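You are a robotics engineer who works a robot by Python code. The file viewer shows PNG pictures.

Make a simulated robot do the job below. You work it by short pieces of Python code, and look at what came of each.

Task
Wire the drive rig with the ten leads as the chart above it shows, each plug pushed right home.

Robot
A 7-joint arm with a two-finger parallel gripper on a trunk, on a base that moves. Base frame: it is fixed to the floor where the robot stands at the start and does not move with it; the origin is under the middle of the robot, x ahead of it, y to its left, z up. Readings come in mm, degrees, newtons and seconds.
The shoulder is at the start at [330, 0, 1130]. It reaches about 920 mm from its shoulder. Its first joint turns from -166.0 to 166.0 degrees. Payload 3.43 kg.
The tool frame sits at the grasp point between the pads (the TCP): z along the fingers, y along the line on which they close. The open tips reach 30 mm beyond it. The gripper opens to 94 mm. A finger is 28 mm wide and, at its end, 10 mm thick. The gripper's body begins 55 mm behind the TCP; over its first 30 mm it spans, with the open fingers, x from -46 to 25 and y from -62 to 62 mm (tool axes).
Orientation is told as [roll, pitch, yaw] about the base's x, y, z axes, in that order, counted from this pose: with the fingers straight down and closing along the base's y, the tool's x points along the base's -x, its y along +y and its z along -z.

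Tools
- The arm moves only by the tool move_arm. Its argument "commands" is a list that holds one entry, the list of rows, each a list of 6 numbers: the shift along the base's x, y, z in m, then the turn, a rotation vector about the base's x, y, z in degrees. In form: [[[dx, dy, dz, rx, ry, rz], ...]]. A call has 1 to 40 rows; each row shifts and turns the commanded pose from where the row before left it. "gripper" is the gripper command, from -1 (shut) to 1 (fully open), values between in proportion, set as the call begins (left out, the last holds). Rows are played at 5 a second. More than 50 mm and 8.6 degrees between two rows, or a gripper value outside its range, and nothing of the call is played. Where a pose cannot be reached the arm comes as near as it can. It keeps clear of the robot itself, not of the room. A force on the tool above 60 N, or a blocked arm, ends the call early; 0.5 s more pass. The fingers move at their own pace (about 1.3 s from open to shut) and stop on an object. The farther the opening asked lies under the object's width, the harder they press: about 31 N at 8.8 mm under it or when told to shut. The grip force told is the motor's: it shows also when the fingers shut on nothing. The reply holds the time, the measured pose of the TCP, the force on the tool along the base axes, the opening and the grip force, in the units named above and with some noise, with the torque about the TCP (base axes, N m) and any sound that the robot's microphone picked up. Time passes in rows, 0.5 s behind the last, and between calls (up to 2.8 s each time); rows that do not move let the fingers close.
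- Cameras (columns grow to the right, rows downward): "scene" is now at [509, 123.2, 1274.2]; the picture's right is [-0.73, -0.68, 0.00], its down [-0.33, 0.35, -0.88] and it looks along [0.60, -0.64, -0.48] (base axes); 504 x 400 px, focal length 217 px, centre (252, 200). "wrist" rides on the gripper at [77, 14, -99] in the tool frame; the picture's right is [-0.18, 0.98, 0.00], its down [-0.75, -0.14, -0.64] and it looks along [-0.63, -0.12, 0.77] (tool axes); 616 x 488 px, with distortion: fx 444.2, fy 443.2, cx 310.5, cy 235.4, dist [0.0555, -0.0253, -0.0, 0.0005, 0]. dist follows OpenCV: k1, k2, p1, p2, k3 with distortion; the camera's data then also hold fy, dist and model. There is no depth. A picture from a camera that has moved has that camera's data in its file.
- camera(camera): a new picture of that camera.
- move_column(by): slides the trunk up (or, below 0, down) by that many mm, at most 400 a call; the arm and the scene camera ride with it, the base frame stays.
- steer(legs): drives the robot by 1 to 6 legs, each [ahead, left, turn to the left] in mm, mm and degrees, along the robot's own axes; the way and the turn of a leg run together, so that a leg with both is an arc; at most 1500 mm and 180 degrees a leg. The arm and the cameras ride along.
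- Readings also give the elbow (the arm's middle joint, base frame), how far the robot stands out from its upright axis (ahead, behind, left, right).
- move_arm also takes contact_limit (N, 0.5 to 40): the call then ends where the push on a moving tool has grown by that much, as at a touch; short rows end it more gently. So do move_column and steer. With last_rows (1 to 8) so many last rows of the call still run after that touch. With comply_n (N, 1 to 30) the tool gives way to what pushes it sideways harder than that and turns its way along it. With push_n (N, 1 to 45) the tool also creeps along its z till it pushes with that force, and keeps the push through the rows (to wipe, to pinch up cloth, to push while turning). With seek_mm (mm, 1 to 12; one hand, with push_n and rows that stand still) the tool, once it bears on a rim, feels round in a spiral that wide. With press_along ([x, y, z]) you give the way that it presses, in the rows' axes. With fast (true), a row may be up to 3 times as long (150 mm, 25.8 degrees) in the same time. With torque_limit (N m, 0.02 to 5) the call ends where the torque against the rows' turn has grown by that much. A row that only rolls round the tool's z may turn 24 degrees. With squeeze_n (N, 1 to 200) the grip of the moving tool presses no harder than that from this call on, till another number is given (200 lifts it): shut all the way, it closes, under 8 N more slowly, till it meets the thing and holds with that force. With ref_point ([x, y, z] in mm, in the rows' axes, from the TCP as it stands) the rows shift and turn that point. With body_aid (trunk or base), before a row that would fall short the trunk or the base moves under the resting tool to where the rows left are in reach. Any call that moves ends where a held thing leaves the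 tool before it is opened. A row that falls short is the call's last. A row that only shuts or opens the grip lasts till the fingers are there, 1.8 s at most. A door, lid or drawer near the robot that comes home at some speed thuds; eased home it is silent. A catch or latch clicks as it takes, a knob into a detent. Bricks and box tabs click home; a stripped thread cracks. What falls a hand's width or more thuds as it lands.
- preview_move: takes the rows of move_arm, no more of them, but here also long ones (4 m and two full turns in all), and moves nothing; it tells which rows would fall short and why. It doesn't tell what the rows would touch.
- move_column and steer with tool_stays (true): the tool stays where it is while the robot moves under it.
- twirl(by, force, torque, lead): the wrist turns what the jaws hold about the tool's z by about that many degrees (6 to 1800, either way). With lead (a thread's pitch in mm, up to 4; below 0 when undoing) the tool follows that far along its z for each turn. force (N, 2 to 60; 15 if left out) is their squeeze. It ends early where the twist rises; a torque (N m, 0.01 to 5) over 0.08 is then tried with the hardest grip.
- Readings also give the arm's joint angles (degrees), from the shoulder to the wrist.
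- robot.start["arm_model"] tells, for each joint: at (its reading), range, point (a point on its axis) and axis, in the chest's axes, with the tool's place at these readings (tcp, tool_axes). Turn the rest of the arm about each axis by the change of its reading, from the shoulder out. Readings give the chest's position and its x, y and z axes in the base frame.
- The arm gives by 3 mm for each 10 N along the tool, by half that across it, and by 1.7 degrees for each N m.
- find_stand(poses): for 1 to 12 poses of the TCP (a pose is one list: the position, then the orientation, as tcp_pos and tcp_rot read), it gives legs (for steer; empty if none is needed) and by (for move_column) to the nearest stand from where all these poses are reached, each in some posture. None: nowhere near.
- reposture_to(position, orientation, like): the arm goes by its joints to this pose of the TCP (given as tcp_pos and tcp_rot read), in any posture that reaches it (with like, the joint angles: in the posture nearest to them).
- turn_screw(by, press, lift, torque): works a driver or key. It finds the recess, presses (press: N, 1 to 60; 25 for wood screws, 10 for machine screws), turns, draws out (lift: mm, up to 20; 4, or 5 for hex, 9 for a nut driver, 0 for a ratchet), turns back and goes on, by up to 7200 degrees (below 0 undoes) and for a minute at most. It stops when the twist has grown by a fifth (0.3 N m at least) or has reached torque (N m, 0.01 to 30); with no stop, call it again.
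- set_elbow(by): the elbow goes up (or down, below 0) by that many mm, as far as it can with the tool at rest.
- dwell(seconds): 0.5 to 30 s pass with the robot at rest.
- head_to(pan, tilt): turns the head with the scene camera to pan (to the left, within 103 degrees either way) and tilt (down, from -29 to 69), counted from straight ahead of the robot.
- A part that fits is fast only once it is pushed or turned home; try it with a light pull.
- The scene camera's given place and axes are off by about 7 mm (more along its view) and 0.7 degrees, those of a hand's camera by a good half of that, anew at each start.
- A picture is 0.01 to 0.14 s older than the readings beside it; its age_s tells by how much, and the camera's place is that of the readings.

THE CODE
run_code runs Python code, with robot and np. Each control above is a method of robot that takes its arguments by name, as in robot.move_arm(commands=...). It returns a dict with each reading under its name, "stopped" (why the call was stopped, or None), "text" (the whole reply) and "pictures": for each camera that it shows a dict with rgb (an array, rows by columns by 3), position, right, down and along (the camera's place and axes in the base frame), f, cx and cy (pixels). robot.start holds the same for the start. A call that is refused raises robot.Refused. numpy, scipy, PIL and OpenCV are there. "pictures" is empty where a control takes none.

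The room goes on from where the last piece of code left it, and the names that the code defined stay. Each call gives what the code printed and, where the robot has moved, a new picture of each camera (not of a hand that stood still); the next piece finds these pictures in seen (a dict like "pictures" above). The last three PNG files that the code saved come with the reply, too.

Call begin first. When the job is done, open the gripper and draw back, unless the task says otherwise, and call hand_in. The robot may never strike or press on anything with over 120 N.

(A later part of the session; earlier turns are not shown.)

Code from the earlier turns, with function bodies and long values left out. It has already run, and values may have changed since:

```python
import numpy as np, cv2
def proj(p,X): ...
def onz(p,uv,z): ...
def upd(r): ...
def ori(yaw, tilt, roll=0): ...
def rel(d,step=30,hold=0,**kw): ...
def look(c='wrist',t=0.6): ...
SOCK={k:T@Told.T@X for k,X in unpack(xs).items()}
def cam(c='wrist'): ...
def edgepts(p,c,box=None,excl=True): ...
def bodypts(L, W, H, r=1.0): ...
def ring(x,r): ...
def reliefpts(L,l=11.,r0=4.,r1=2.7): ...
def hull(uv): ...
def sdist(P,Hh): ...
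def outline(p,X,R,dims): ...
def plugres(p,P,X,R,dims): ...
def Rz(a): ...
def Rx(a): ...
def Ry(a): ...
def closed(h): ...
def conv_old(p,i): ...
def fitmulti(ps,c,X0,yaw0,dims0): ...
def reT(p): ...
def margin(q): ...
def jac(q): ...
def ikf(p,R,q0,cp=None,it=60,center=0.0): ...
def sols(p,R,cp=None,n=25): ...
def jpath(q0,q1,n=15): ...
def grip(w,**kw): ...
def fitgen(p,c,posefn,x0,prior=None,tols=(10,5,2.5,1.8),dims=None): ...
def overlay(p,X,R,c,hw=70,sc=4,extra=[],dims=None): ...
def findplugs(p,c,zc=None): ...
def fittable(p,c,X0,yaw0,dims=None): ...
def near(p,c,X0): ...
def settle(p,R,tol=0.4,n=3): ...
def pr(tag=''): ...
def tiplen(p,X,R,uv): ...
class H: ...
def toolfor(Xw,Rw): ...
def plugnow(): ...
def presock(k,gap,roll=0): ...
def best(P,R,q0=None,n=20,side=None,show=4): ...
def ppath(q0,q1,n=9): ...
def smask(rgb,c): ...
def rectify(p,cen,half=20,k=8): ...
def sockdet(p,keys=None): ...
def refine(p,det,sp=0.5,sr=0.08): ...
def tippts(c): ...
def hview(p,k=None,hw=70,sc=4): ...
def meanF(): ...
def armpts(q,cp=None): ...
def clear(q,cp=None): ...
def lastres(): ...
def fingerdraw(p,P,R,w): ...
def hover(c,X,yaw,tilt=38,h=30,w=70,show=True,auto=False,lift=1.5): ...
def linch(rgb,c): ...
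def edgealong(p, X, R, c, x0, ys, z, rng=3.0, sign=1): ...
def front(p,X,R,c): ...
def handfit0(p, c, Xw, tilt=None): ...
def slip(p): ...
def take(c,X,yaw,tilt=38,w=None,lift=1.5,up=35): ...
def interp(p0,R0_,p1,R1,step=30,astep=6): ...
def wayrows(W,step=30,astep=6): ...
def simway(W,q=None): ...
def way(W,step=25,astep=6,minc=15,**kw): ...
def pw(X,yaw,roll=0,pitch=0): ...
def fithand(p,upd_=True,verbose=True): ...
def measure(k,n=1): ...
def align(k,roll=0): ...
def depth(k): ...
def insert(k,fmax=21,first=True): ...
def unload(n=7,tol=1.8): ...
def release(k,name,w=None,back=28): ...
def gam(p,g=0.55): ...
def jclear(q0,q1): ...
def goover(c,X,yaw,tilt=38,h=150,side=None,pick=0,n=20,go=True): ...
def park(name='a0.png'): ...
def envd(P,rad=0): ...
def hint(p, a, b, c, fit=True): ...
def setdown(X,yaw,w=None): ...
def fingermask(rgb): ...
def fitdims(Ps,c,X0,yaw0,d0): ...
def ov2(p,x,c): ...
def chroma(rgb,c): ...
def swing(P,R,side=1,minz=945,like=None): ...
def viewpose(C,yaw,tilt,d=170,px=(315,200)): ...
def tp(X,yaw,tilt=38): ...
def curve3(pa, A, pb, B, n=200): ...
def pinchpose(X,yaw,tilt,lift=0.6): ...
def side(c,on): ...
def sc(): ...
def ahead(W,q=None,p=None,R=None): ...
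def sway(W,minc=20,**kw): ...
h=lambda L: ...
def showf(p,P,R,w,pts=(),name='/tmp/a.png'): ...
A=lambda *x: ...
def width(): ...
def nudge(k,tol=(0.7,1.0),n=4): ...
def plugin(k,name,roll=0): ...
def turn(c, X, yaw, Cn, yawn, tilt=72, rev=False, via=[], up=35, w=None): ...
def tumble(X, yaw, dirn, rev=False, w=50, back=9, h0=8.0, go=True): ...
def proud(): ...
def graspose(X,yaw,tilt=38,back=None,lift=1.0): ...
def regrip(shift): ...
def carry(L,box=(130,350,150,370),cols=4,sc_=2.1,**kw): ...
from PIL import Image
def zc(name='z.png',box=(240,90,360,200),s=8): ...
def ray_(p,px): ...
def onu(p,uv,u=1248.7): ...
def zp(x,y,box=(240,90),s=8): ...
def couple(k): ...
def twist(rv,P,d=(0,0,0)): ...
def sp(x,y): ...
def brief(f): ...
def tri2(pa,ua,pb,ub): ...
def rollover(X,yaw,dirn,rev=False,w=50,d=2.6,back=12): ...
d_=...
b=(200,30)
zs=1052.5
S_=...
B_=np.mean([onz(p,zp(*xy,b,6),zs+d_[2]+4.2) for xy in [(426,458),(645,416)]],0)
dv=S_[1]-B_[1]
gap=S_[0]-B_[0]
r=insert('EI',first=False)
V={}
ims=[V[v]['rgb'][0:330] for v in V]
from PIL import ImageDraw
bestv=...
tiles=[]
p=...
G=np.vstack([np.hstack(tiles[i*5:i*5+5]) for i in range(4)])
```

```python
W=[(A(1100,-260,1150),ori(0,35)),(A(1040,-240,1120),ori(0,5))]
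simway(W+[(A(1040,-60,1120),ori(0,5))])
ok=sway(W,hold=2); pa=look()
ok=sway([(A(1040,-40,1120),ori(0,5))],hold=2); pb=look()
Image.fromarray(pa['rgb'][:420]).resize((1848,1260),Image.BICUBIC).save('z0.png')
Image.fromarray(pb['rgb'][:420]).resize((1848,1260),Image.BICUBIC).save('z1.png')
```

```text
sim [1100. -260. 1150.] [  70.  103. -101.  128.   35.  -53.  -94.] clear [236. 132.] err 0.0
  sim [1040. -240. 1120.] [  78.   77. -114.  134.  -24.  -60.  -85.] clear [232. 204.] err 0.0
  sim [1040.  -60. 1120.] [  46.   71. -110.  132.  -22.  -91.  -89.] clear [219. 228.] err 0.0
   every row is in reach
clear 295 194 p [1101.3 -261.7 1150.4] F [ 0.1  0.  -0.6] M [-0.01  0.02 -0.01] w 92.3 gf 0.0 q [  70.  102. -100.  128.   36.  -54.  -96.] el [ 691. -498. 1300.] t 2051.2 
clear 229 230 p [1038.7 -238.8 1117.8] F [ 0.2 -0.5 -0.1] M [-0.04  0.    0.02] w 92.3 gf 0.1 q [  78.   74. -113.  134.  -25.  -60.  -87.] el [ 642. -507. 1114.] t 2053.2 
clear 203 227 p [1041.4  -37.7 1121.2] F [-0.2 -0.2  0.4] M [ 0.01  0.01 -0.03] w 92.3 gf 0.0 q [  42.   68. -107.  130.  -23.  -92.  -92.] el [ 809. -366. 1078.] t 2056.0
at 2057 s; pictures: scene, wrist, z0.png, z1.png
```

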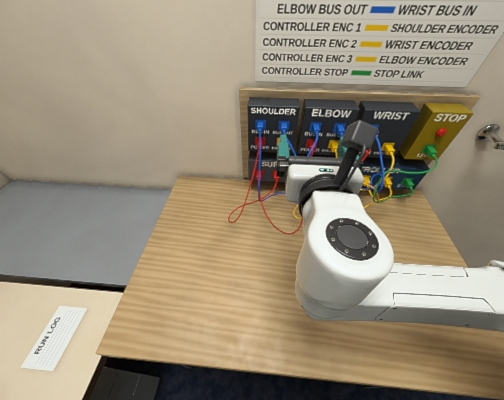

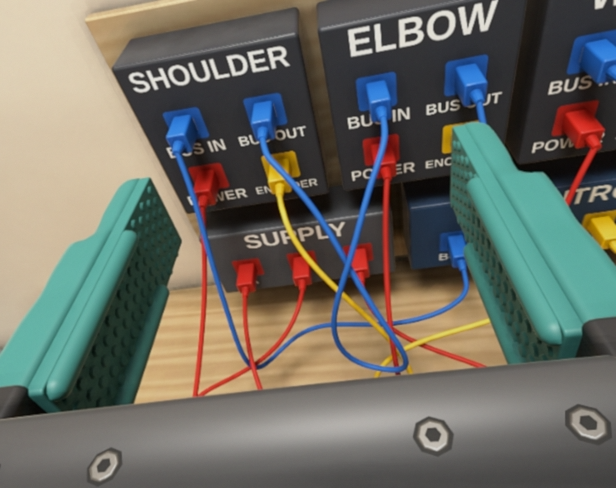

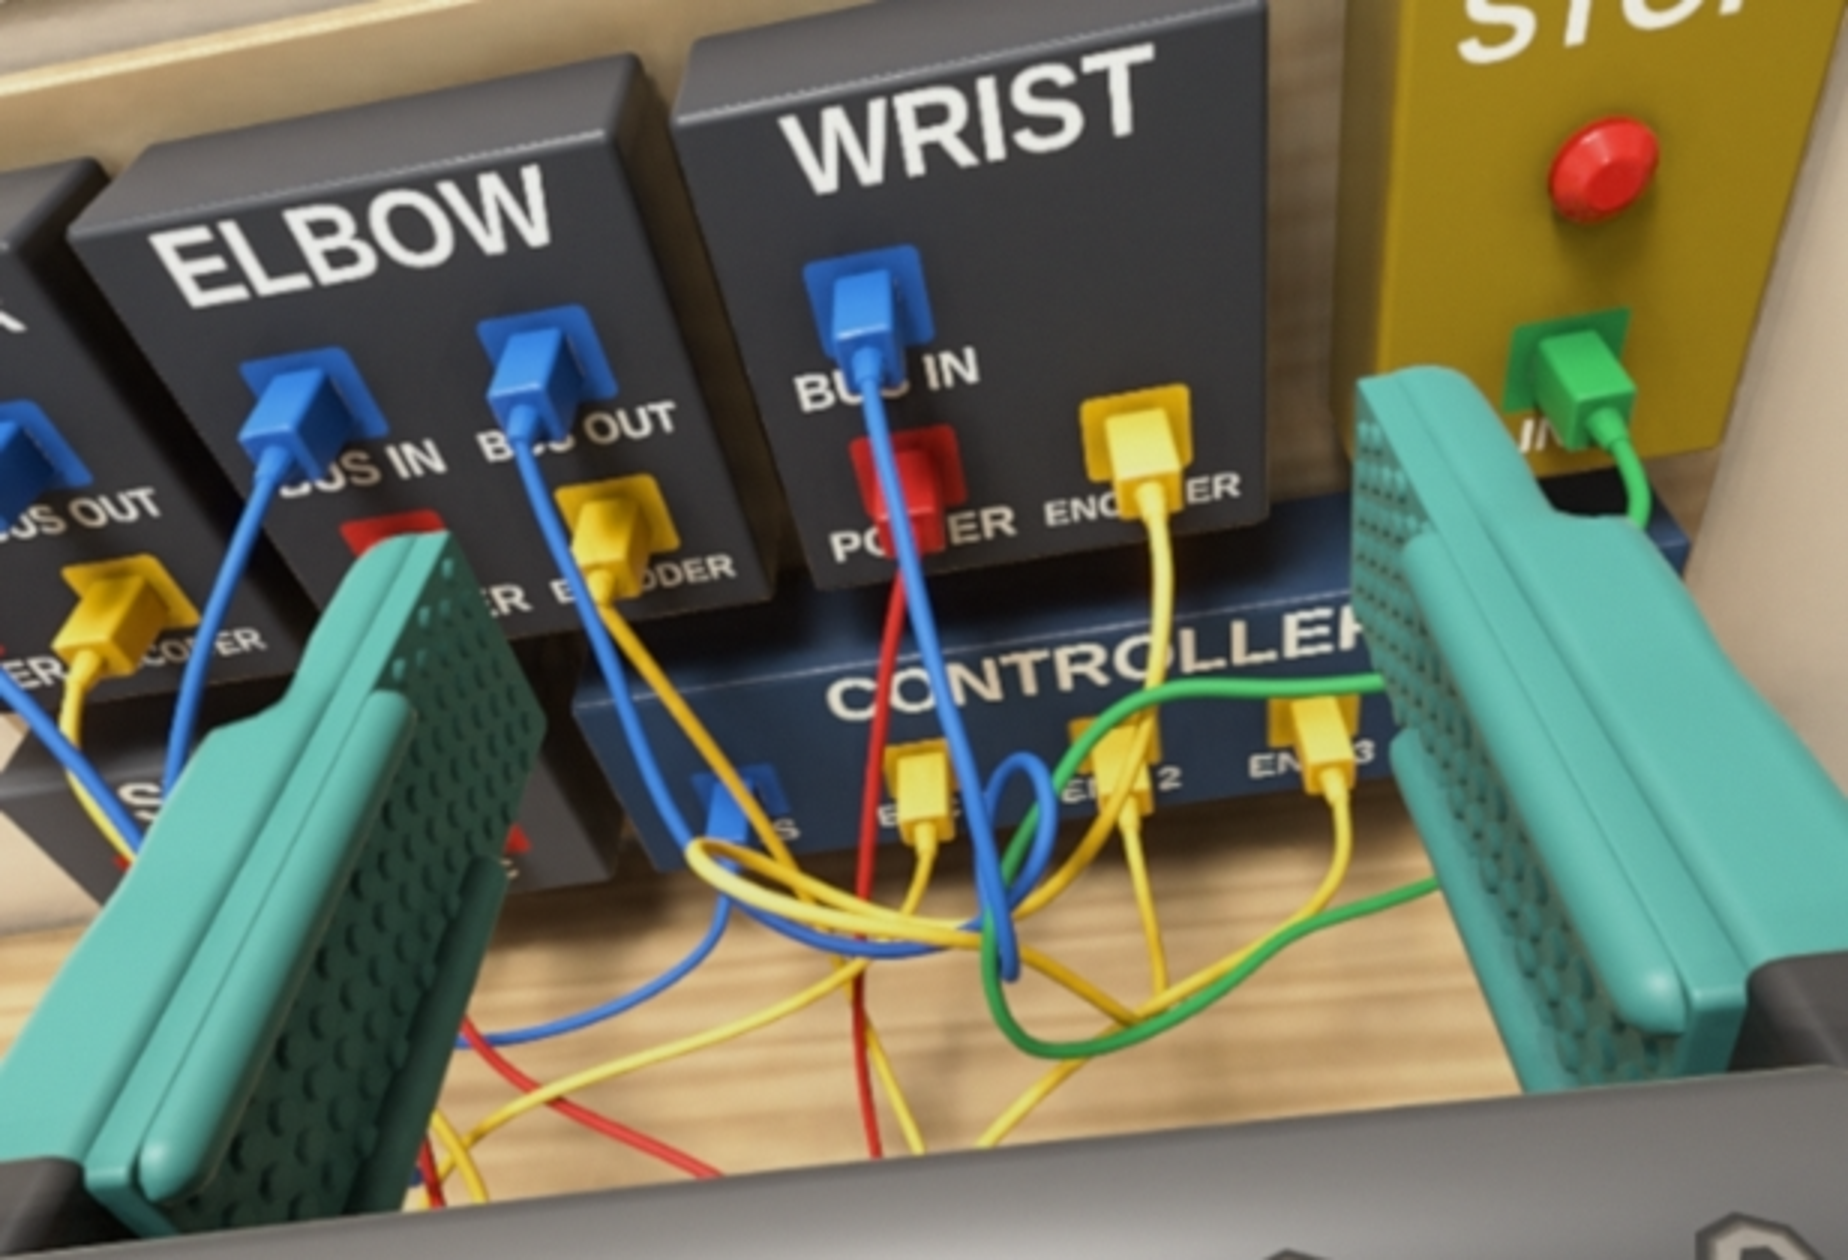

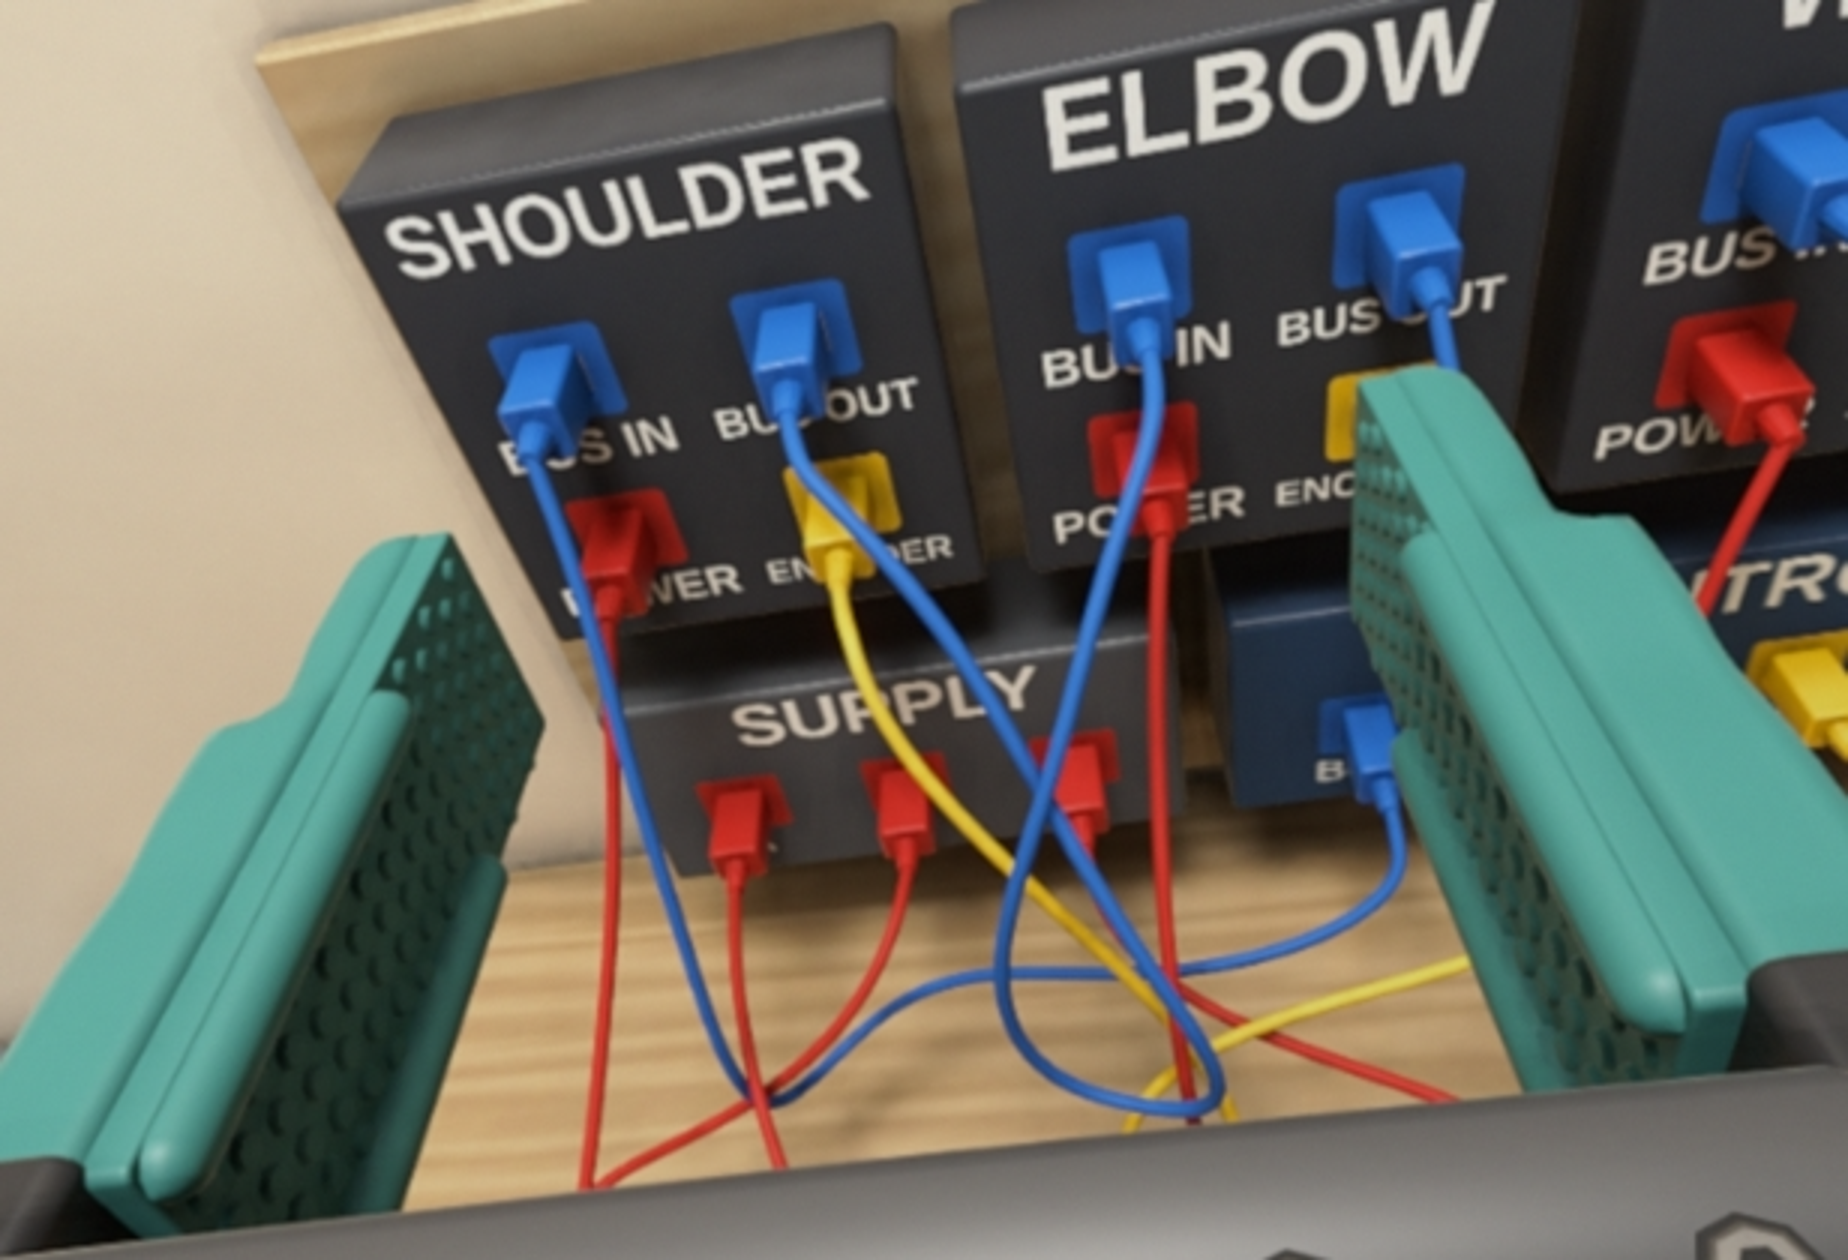

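```python
ok=sway([(A(1000,-250,1130),ori(0,35)),(A(930,-380,1120),ori(-20,55))],hold=1)
r=robot.head_to(pan=0,tilt=20); upd(r)
r=robot.dwell(seconds=5); upd(r); pr()
ps=cam('scene')
Image.fromarray(ps['rgb'][0:340,150:450]).resize((1350,1530),Image.BICUBIC).save('z.png')
```

```text
clear 159 269 p [ 999.3 -252.8 1128.4] F [-0.3 -1.1 -0.4] M [-0.    0.04 -0.01] w 92.3 gf 0.1 q [  71.   53.  -76.  146.   28.  -96. -133.] el [ 666. -440. 1016.] t 2059.2 
clear 212 308 p [ 929.5 -378.6 1122.4] F [-0.3  0.1 -0.7] M [-0.02 -0.03  0.  ] w 92.3 gf 0.1 q [  81.   58.  -65.  145.   51. -115. -124.] el [ 623. -486. 1051.] t 2060.8 
 p [ 929.7 -378.5 1122.5] F [-0.3  0.6  0.6] M [-0.01 -0.   -0.01] w 92.3 gf 0.1 q [  80.   58.  -65.  145.   51. -115. -124.] el [ 623. -486. 1051.] t 2067.1
at 2067 s; pictures: scene, wrist, z.png
```

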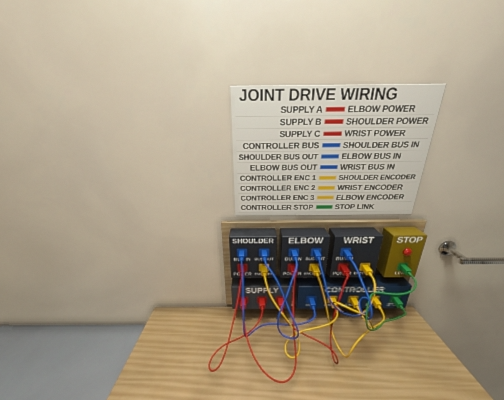

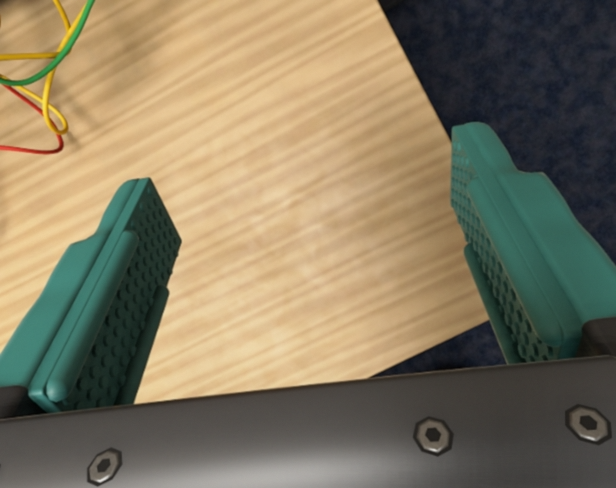

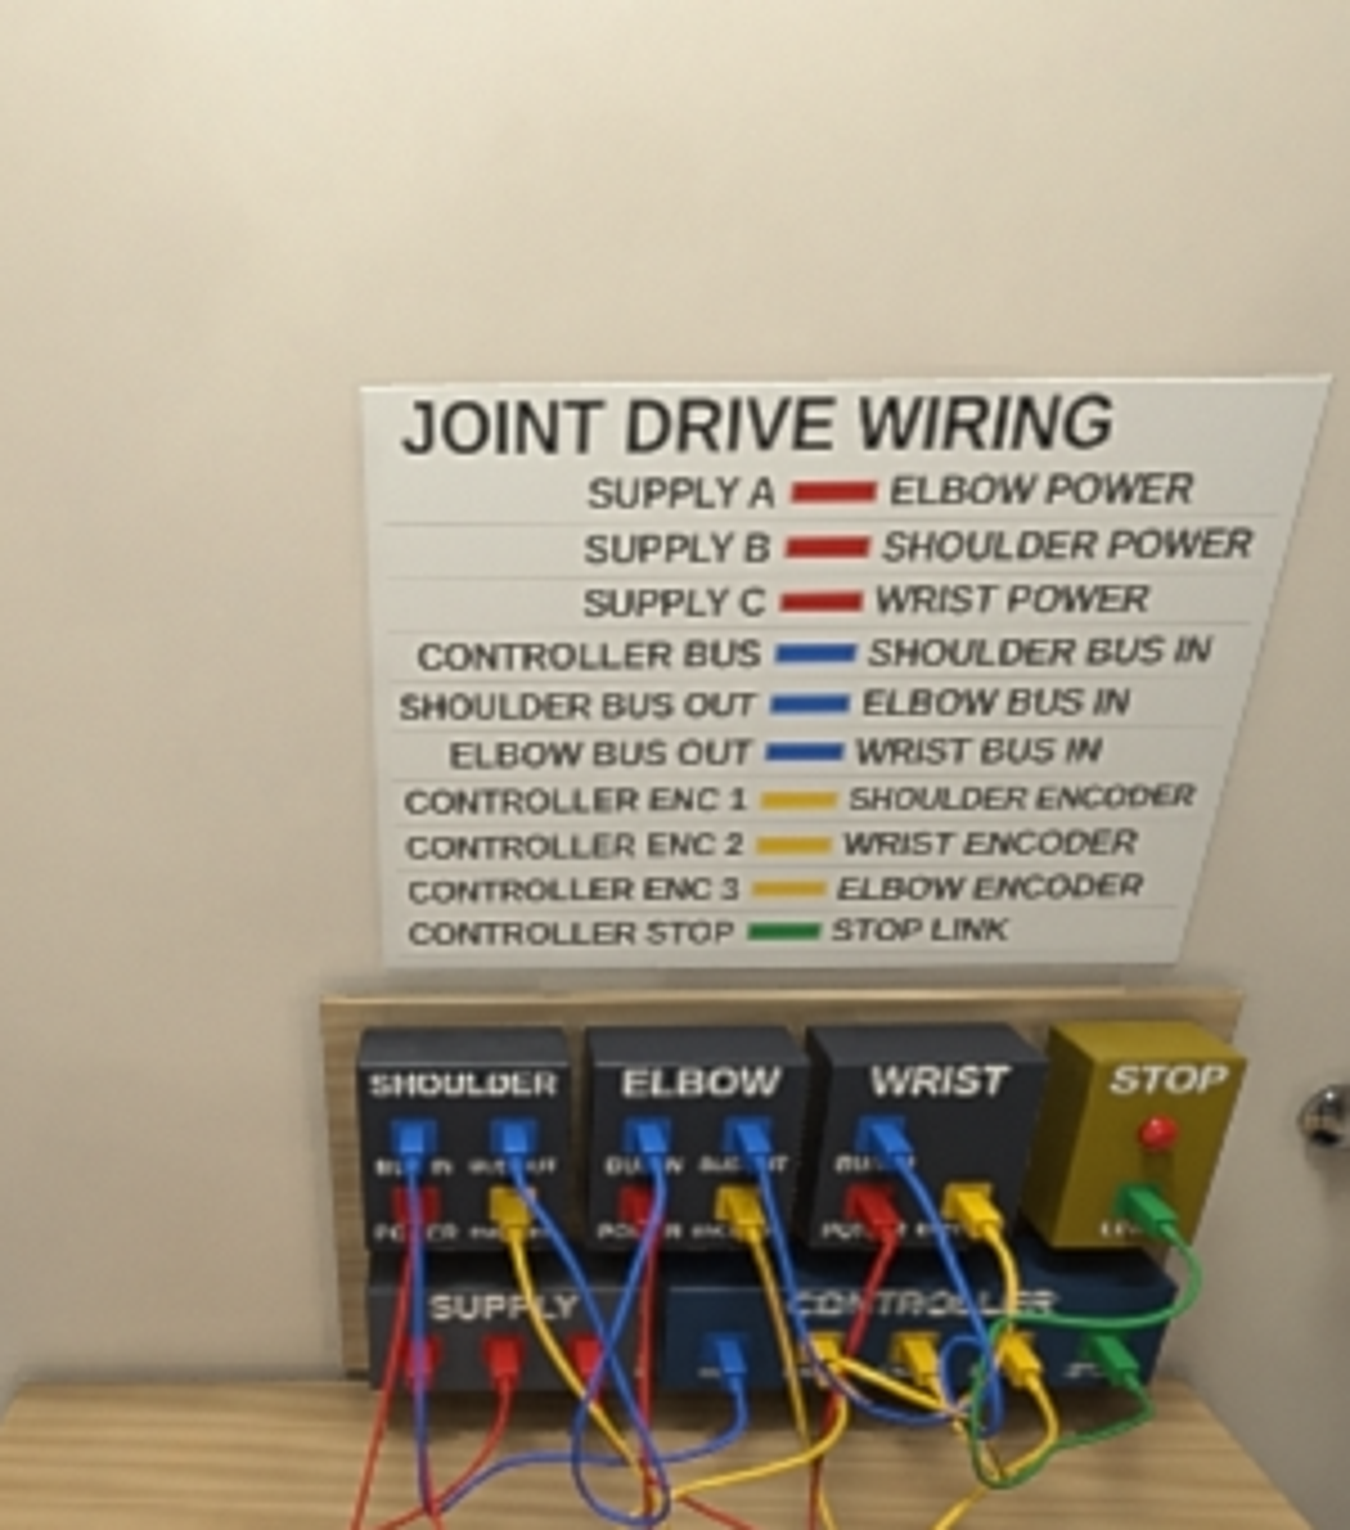

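Request:
hand_in()

```text
Handed in.
```

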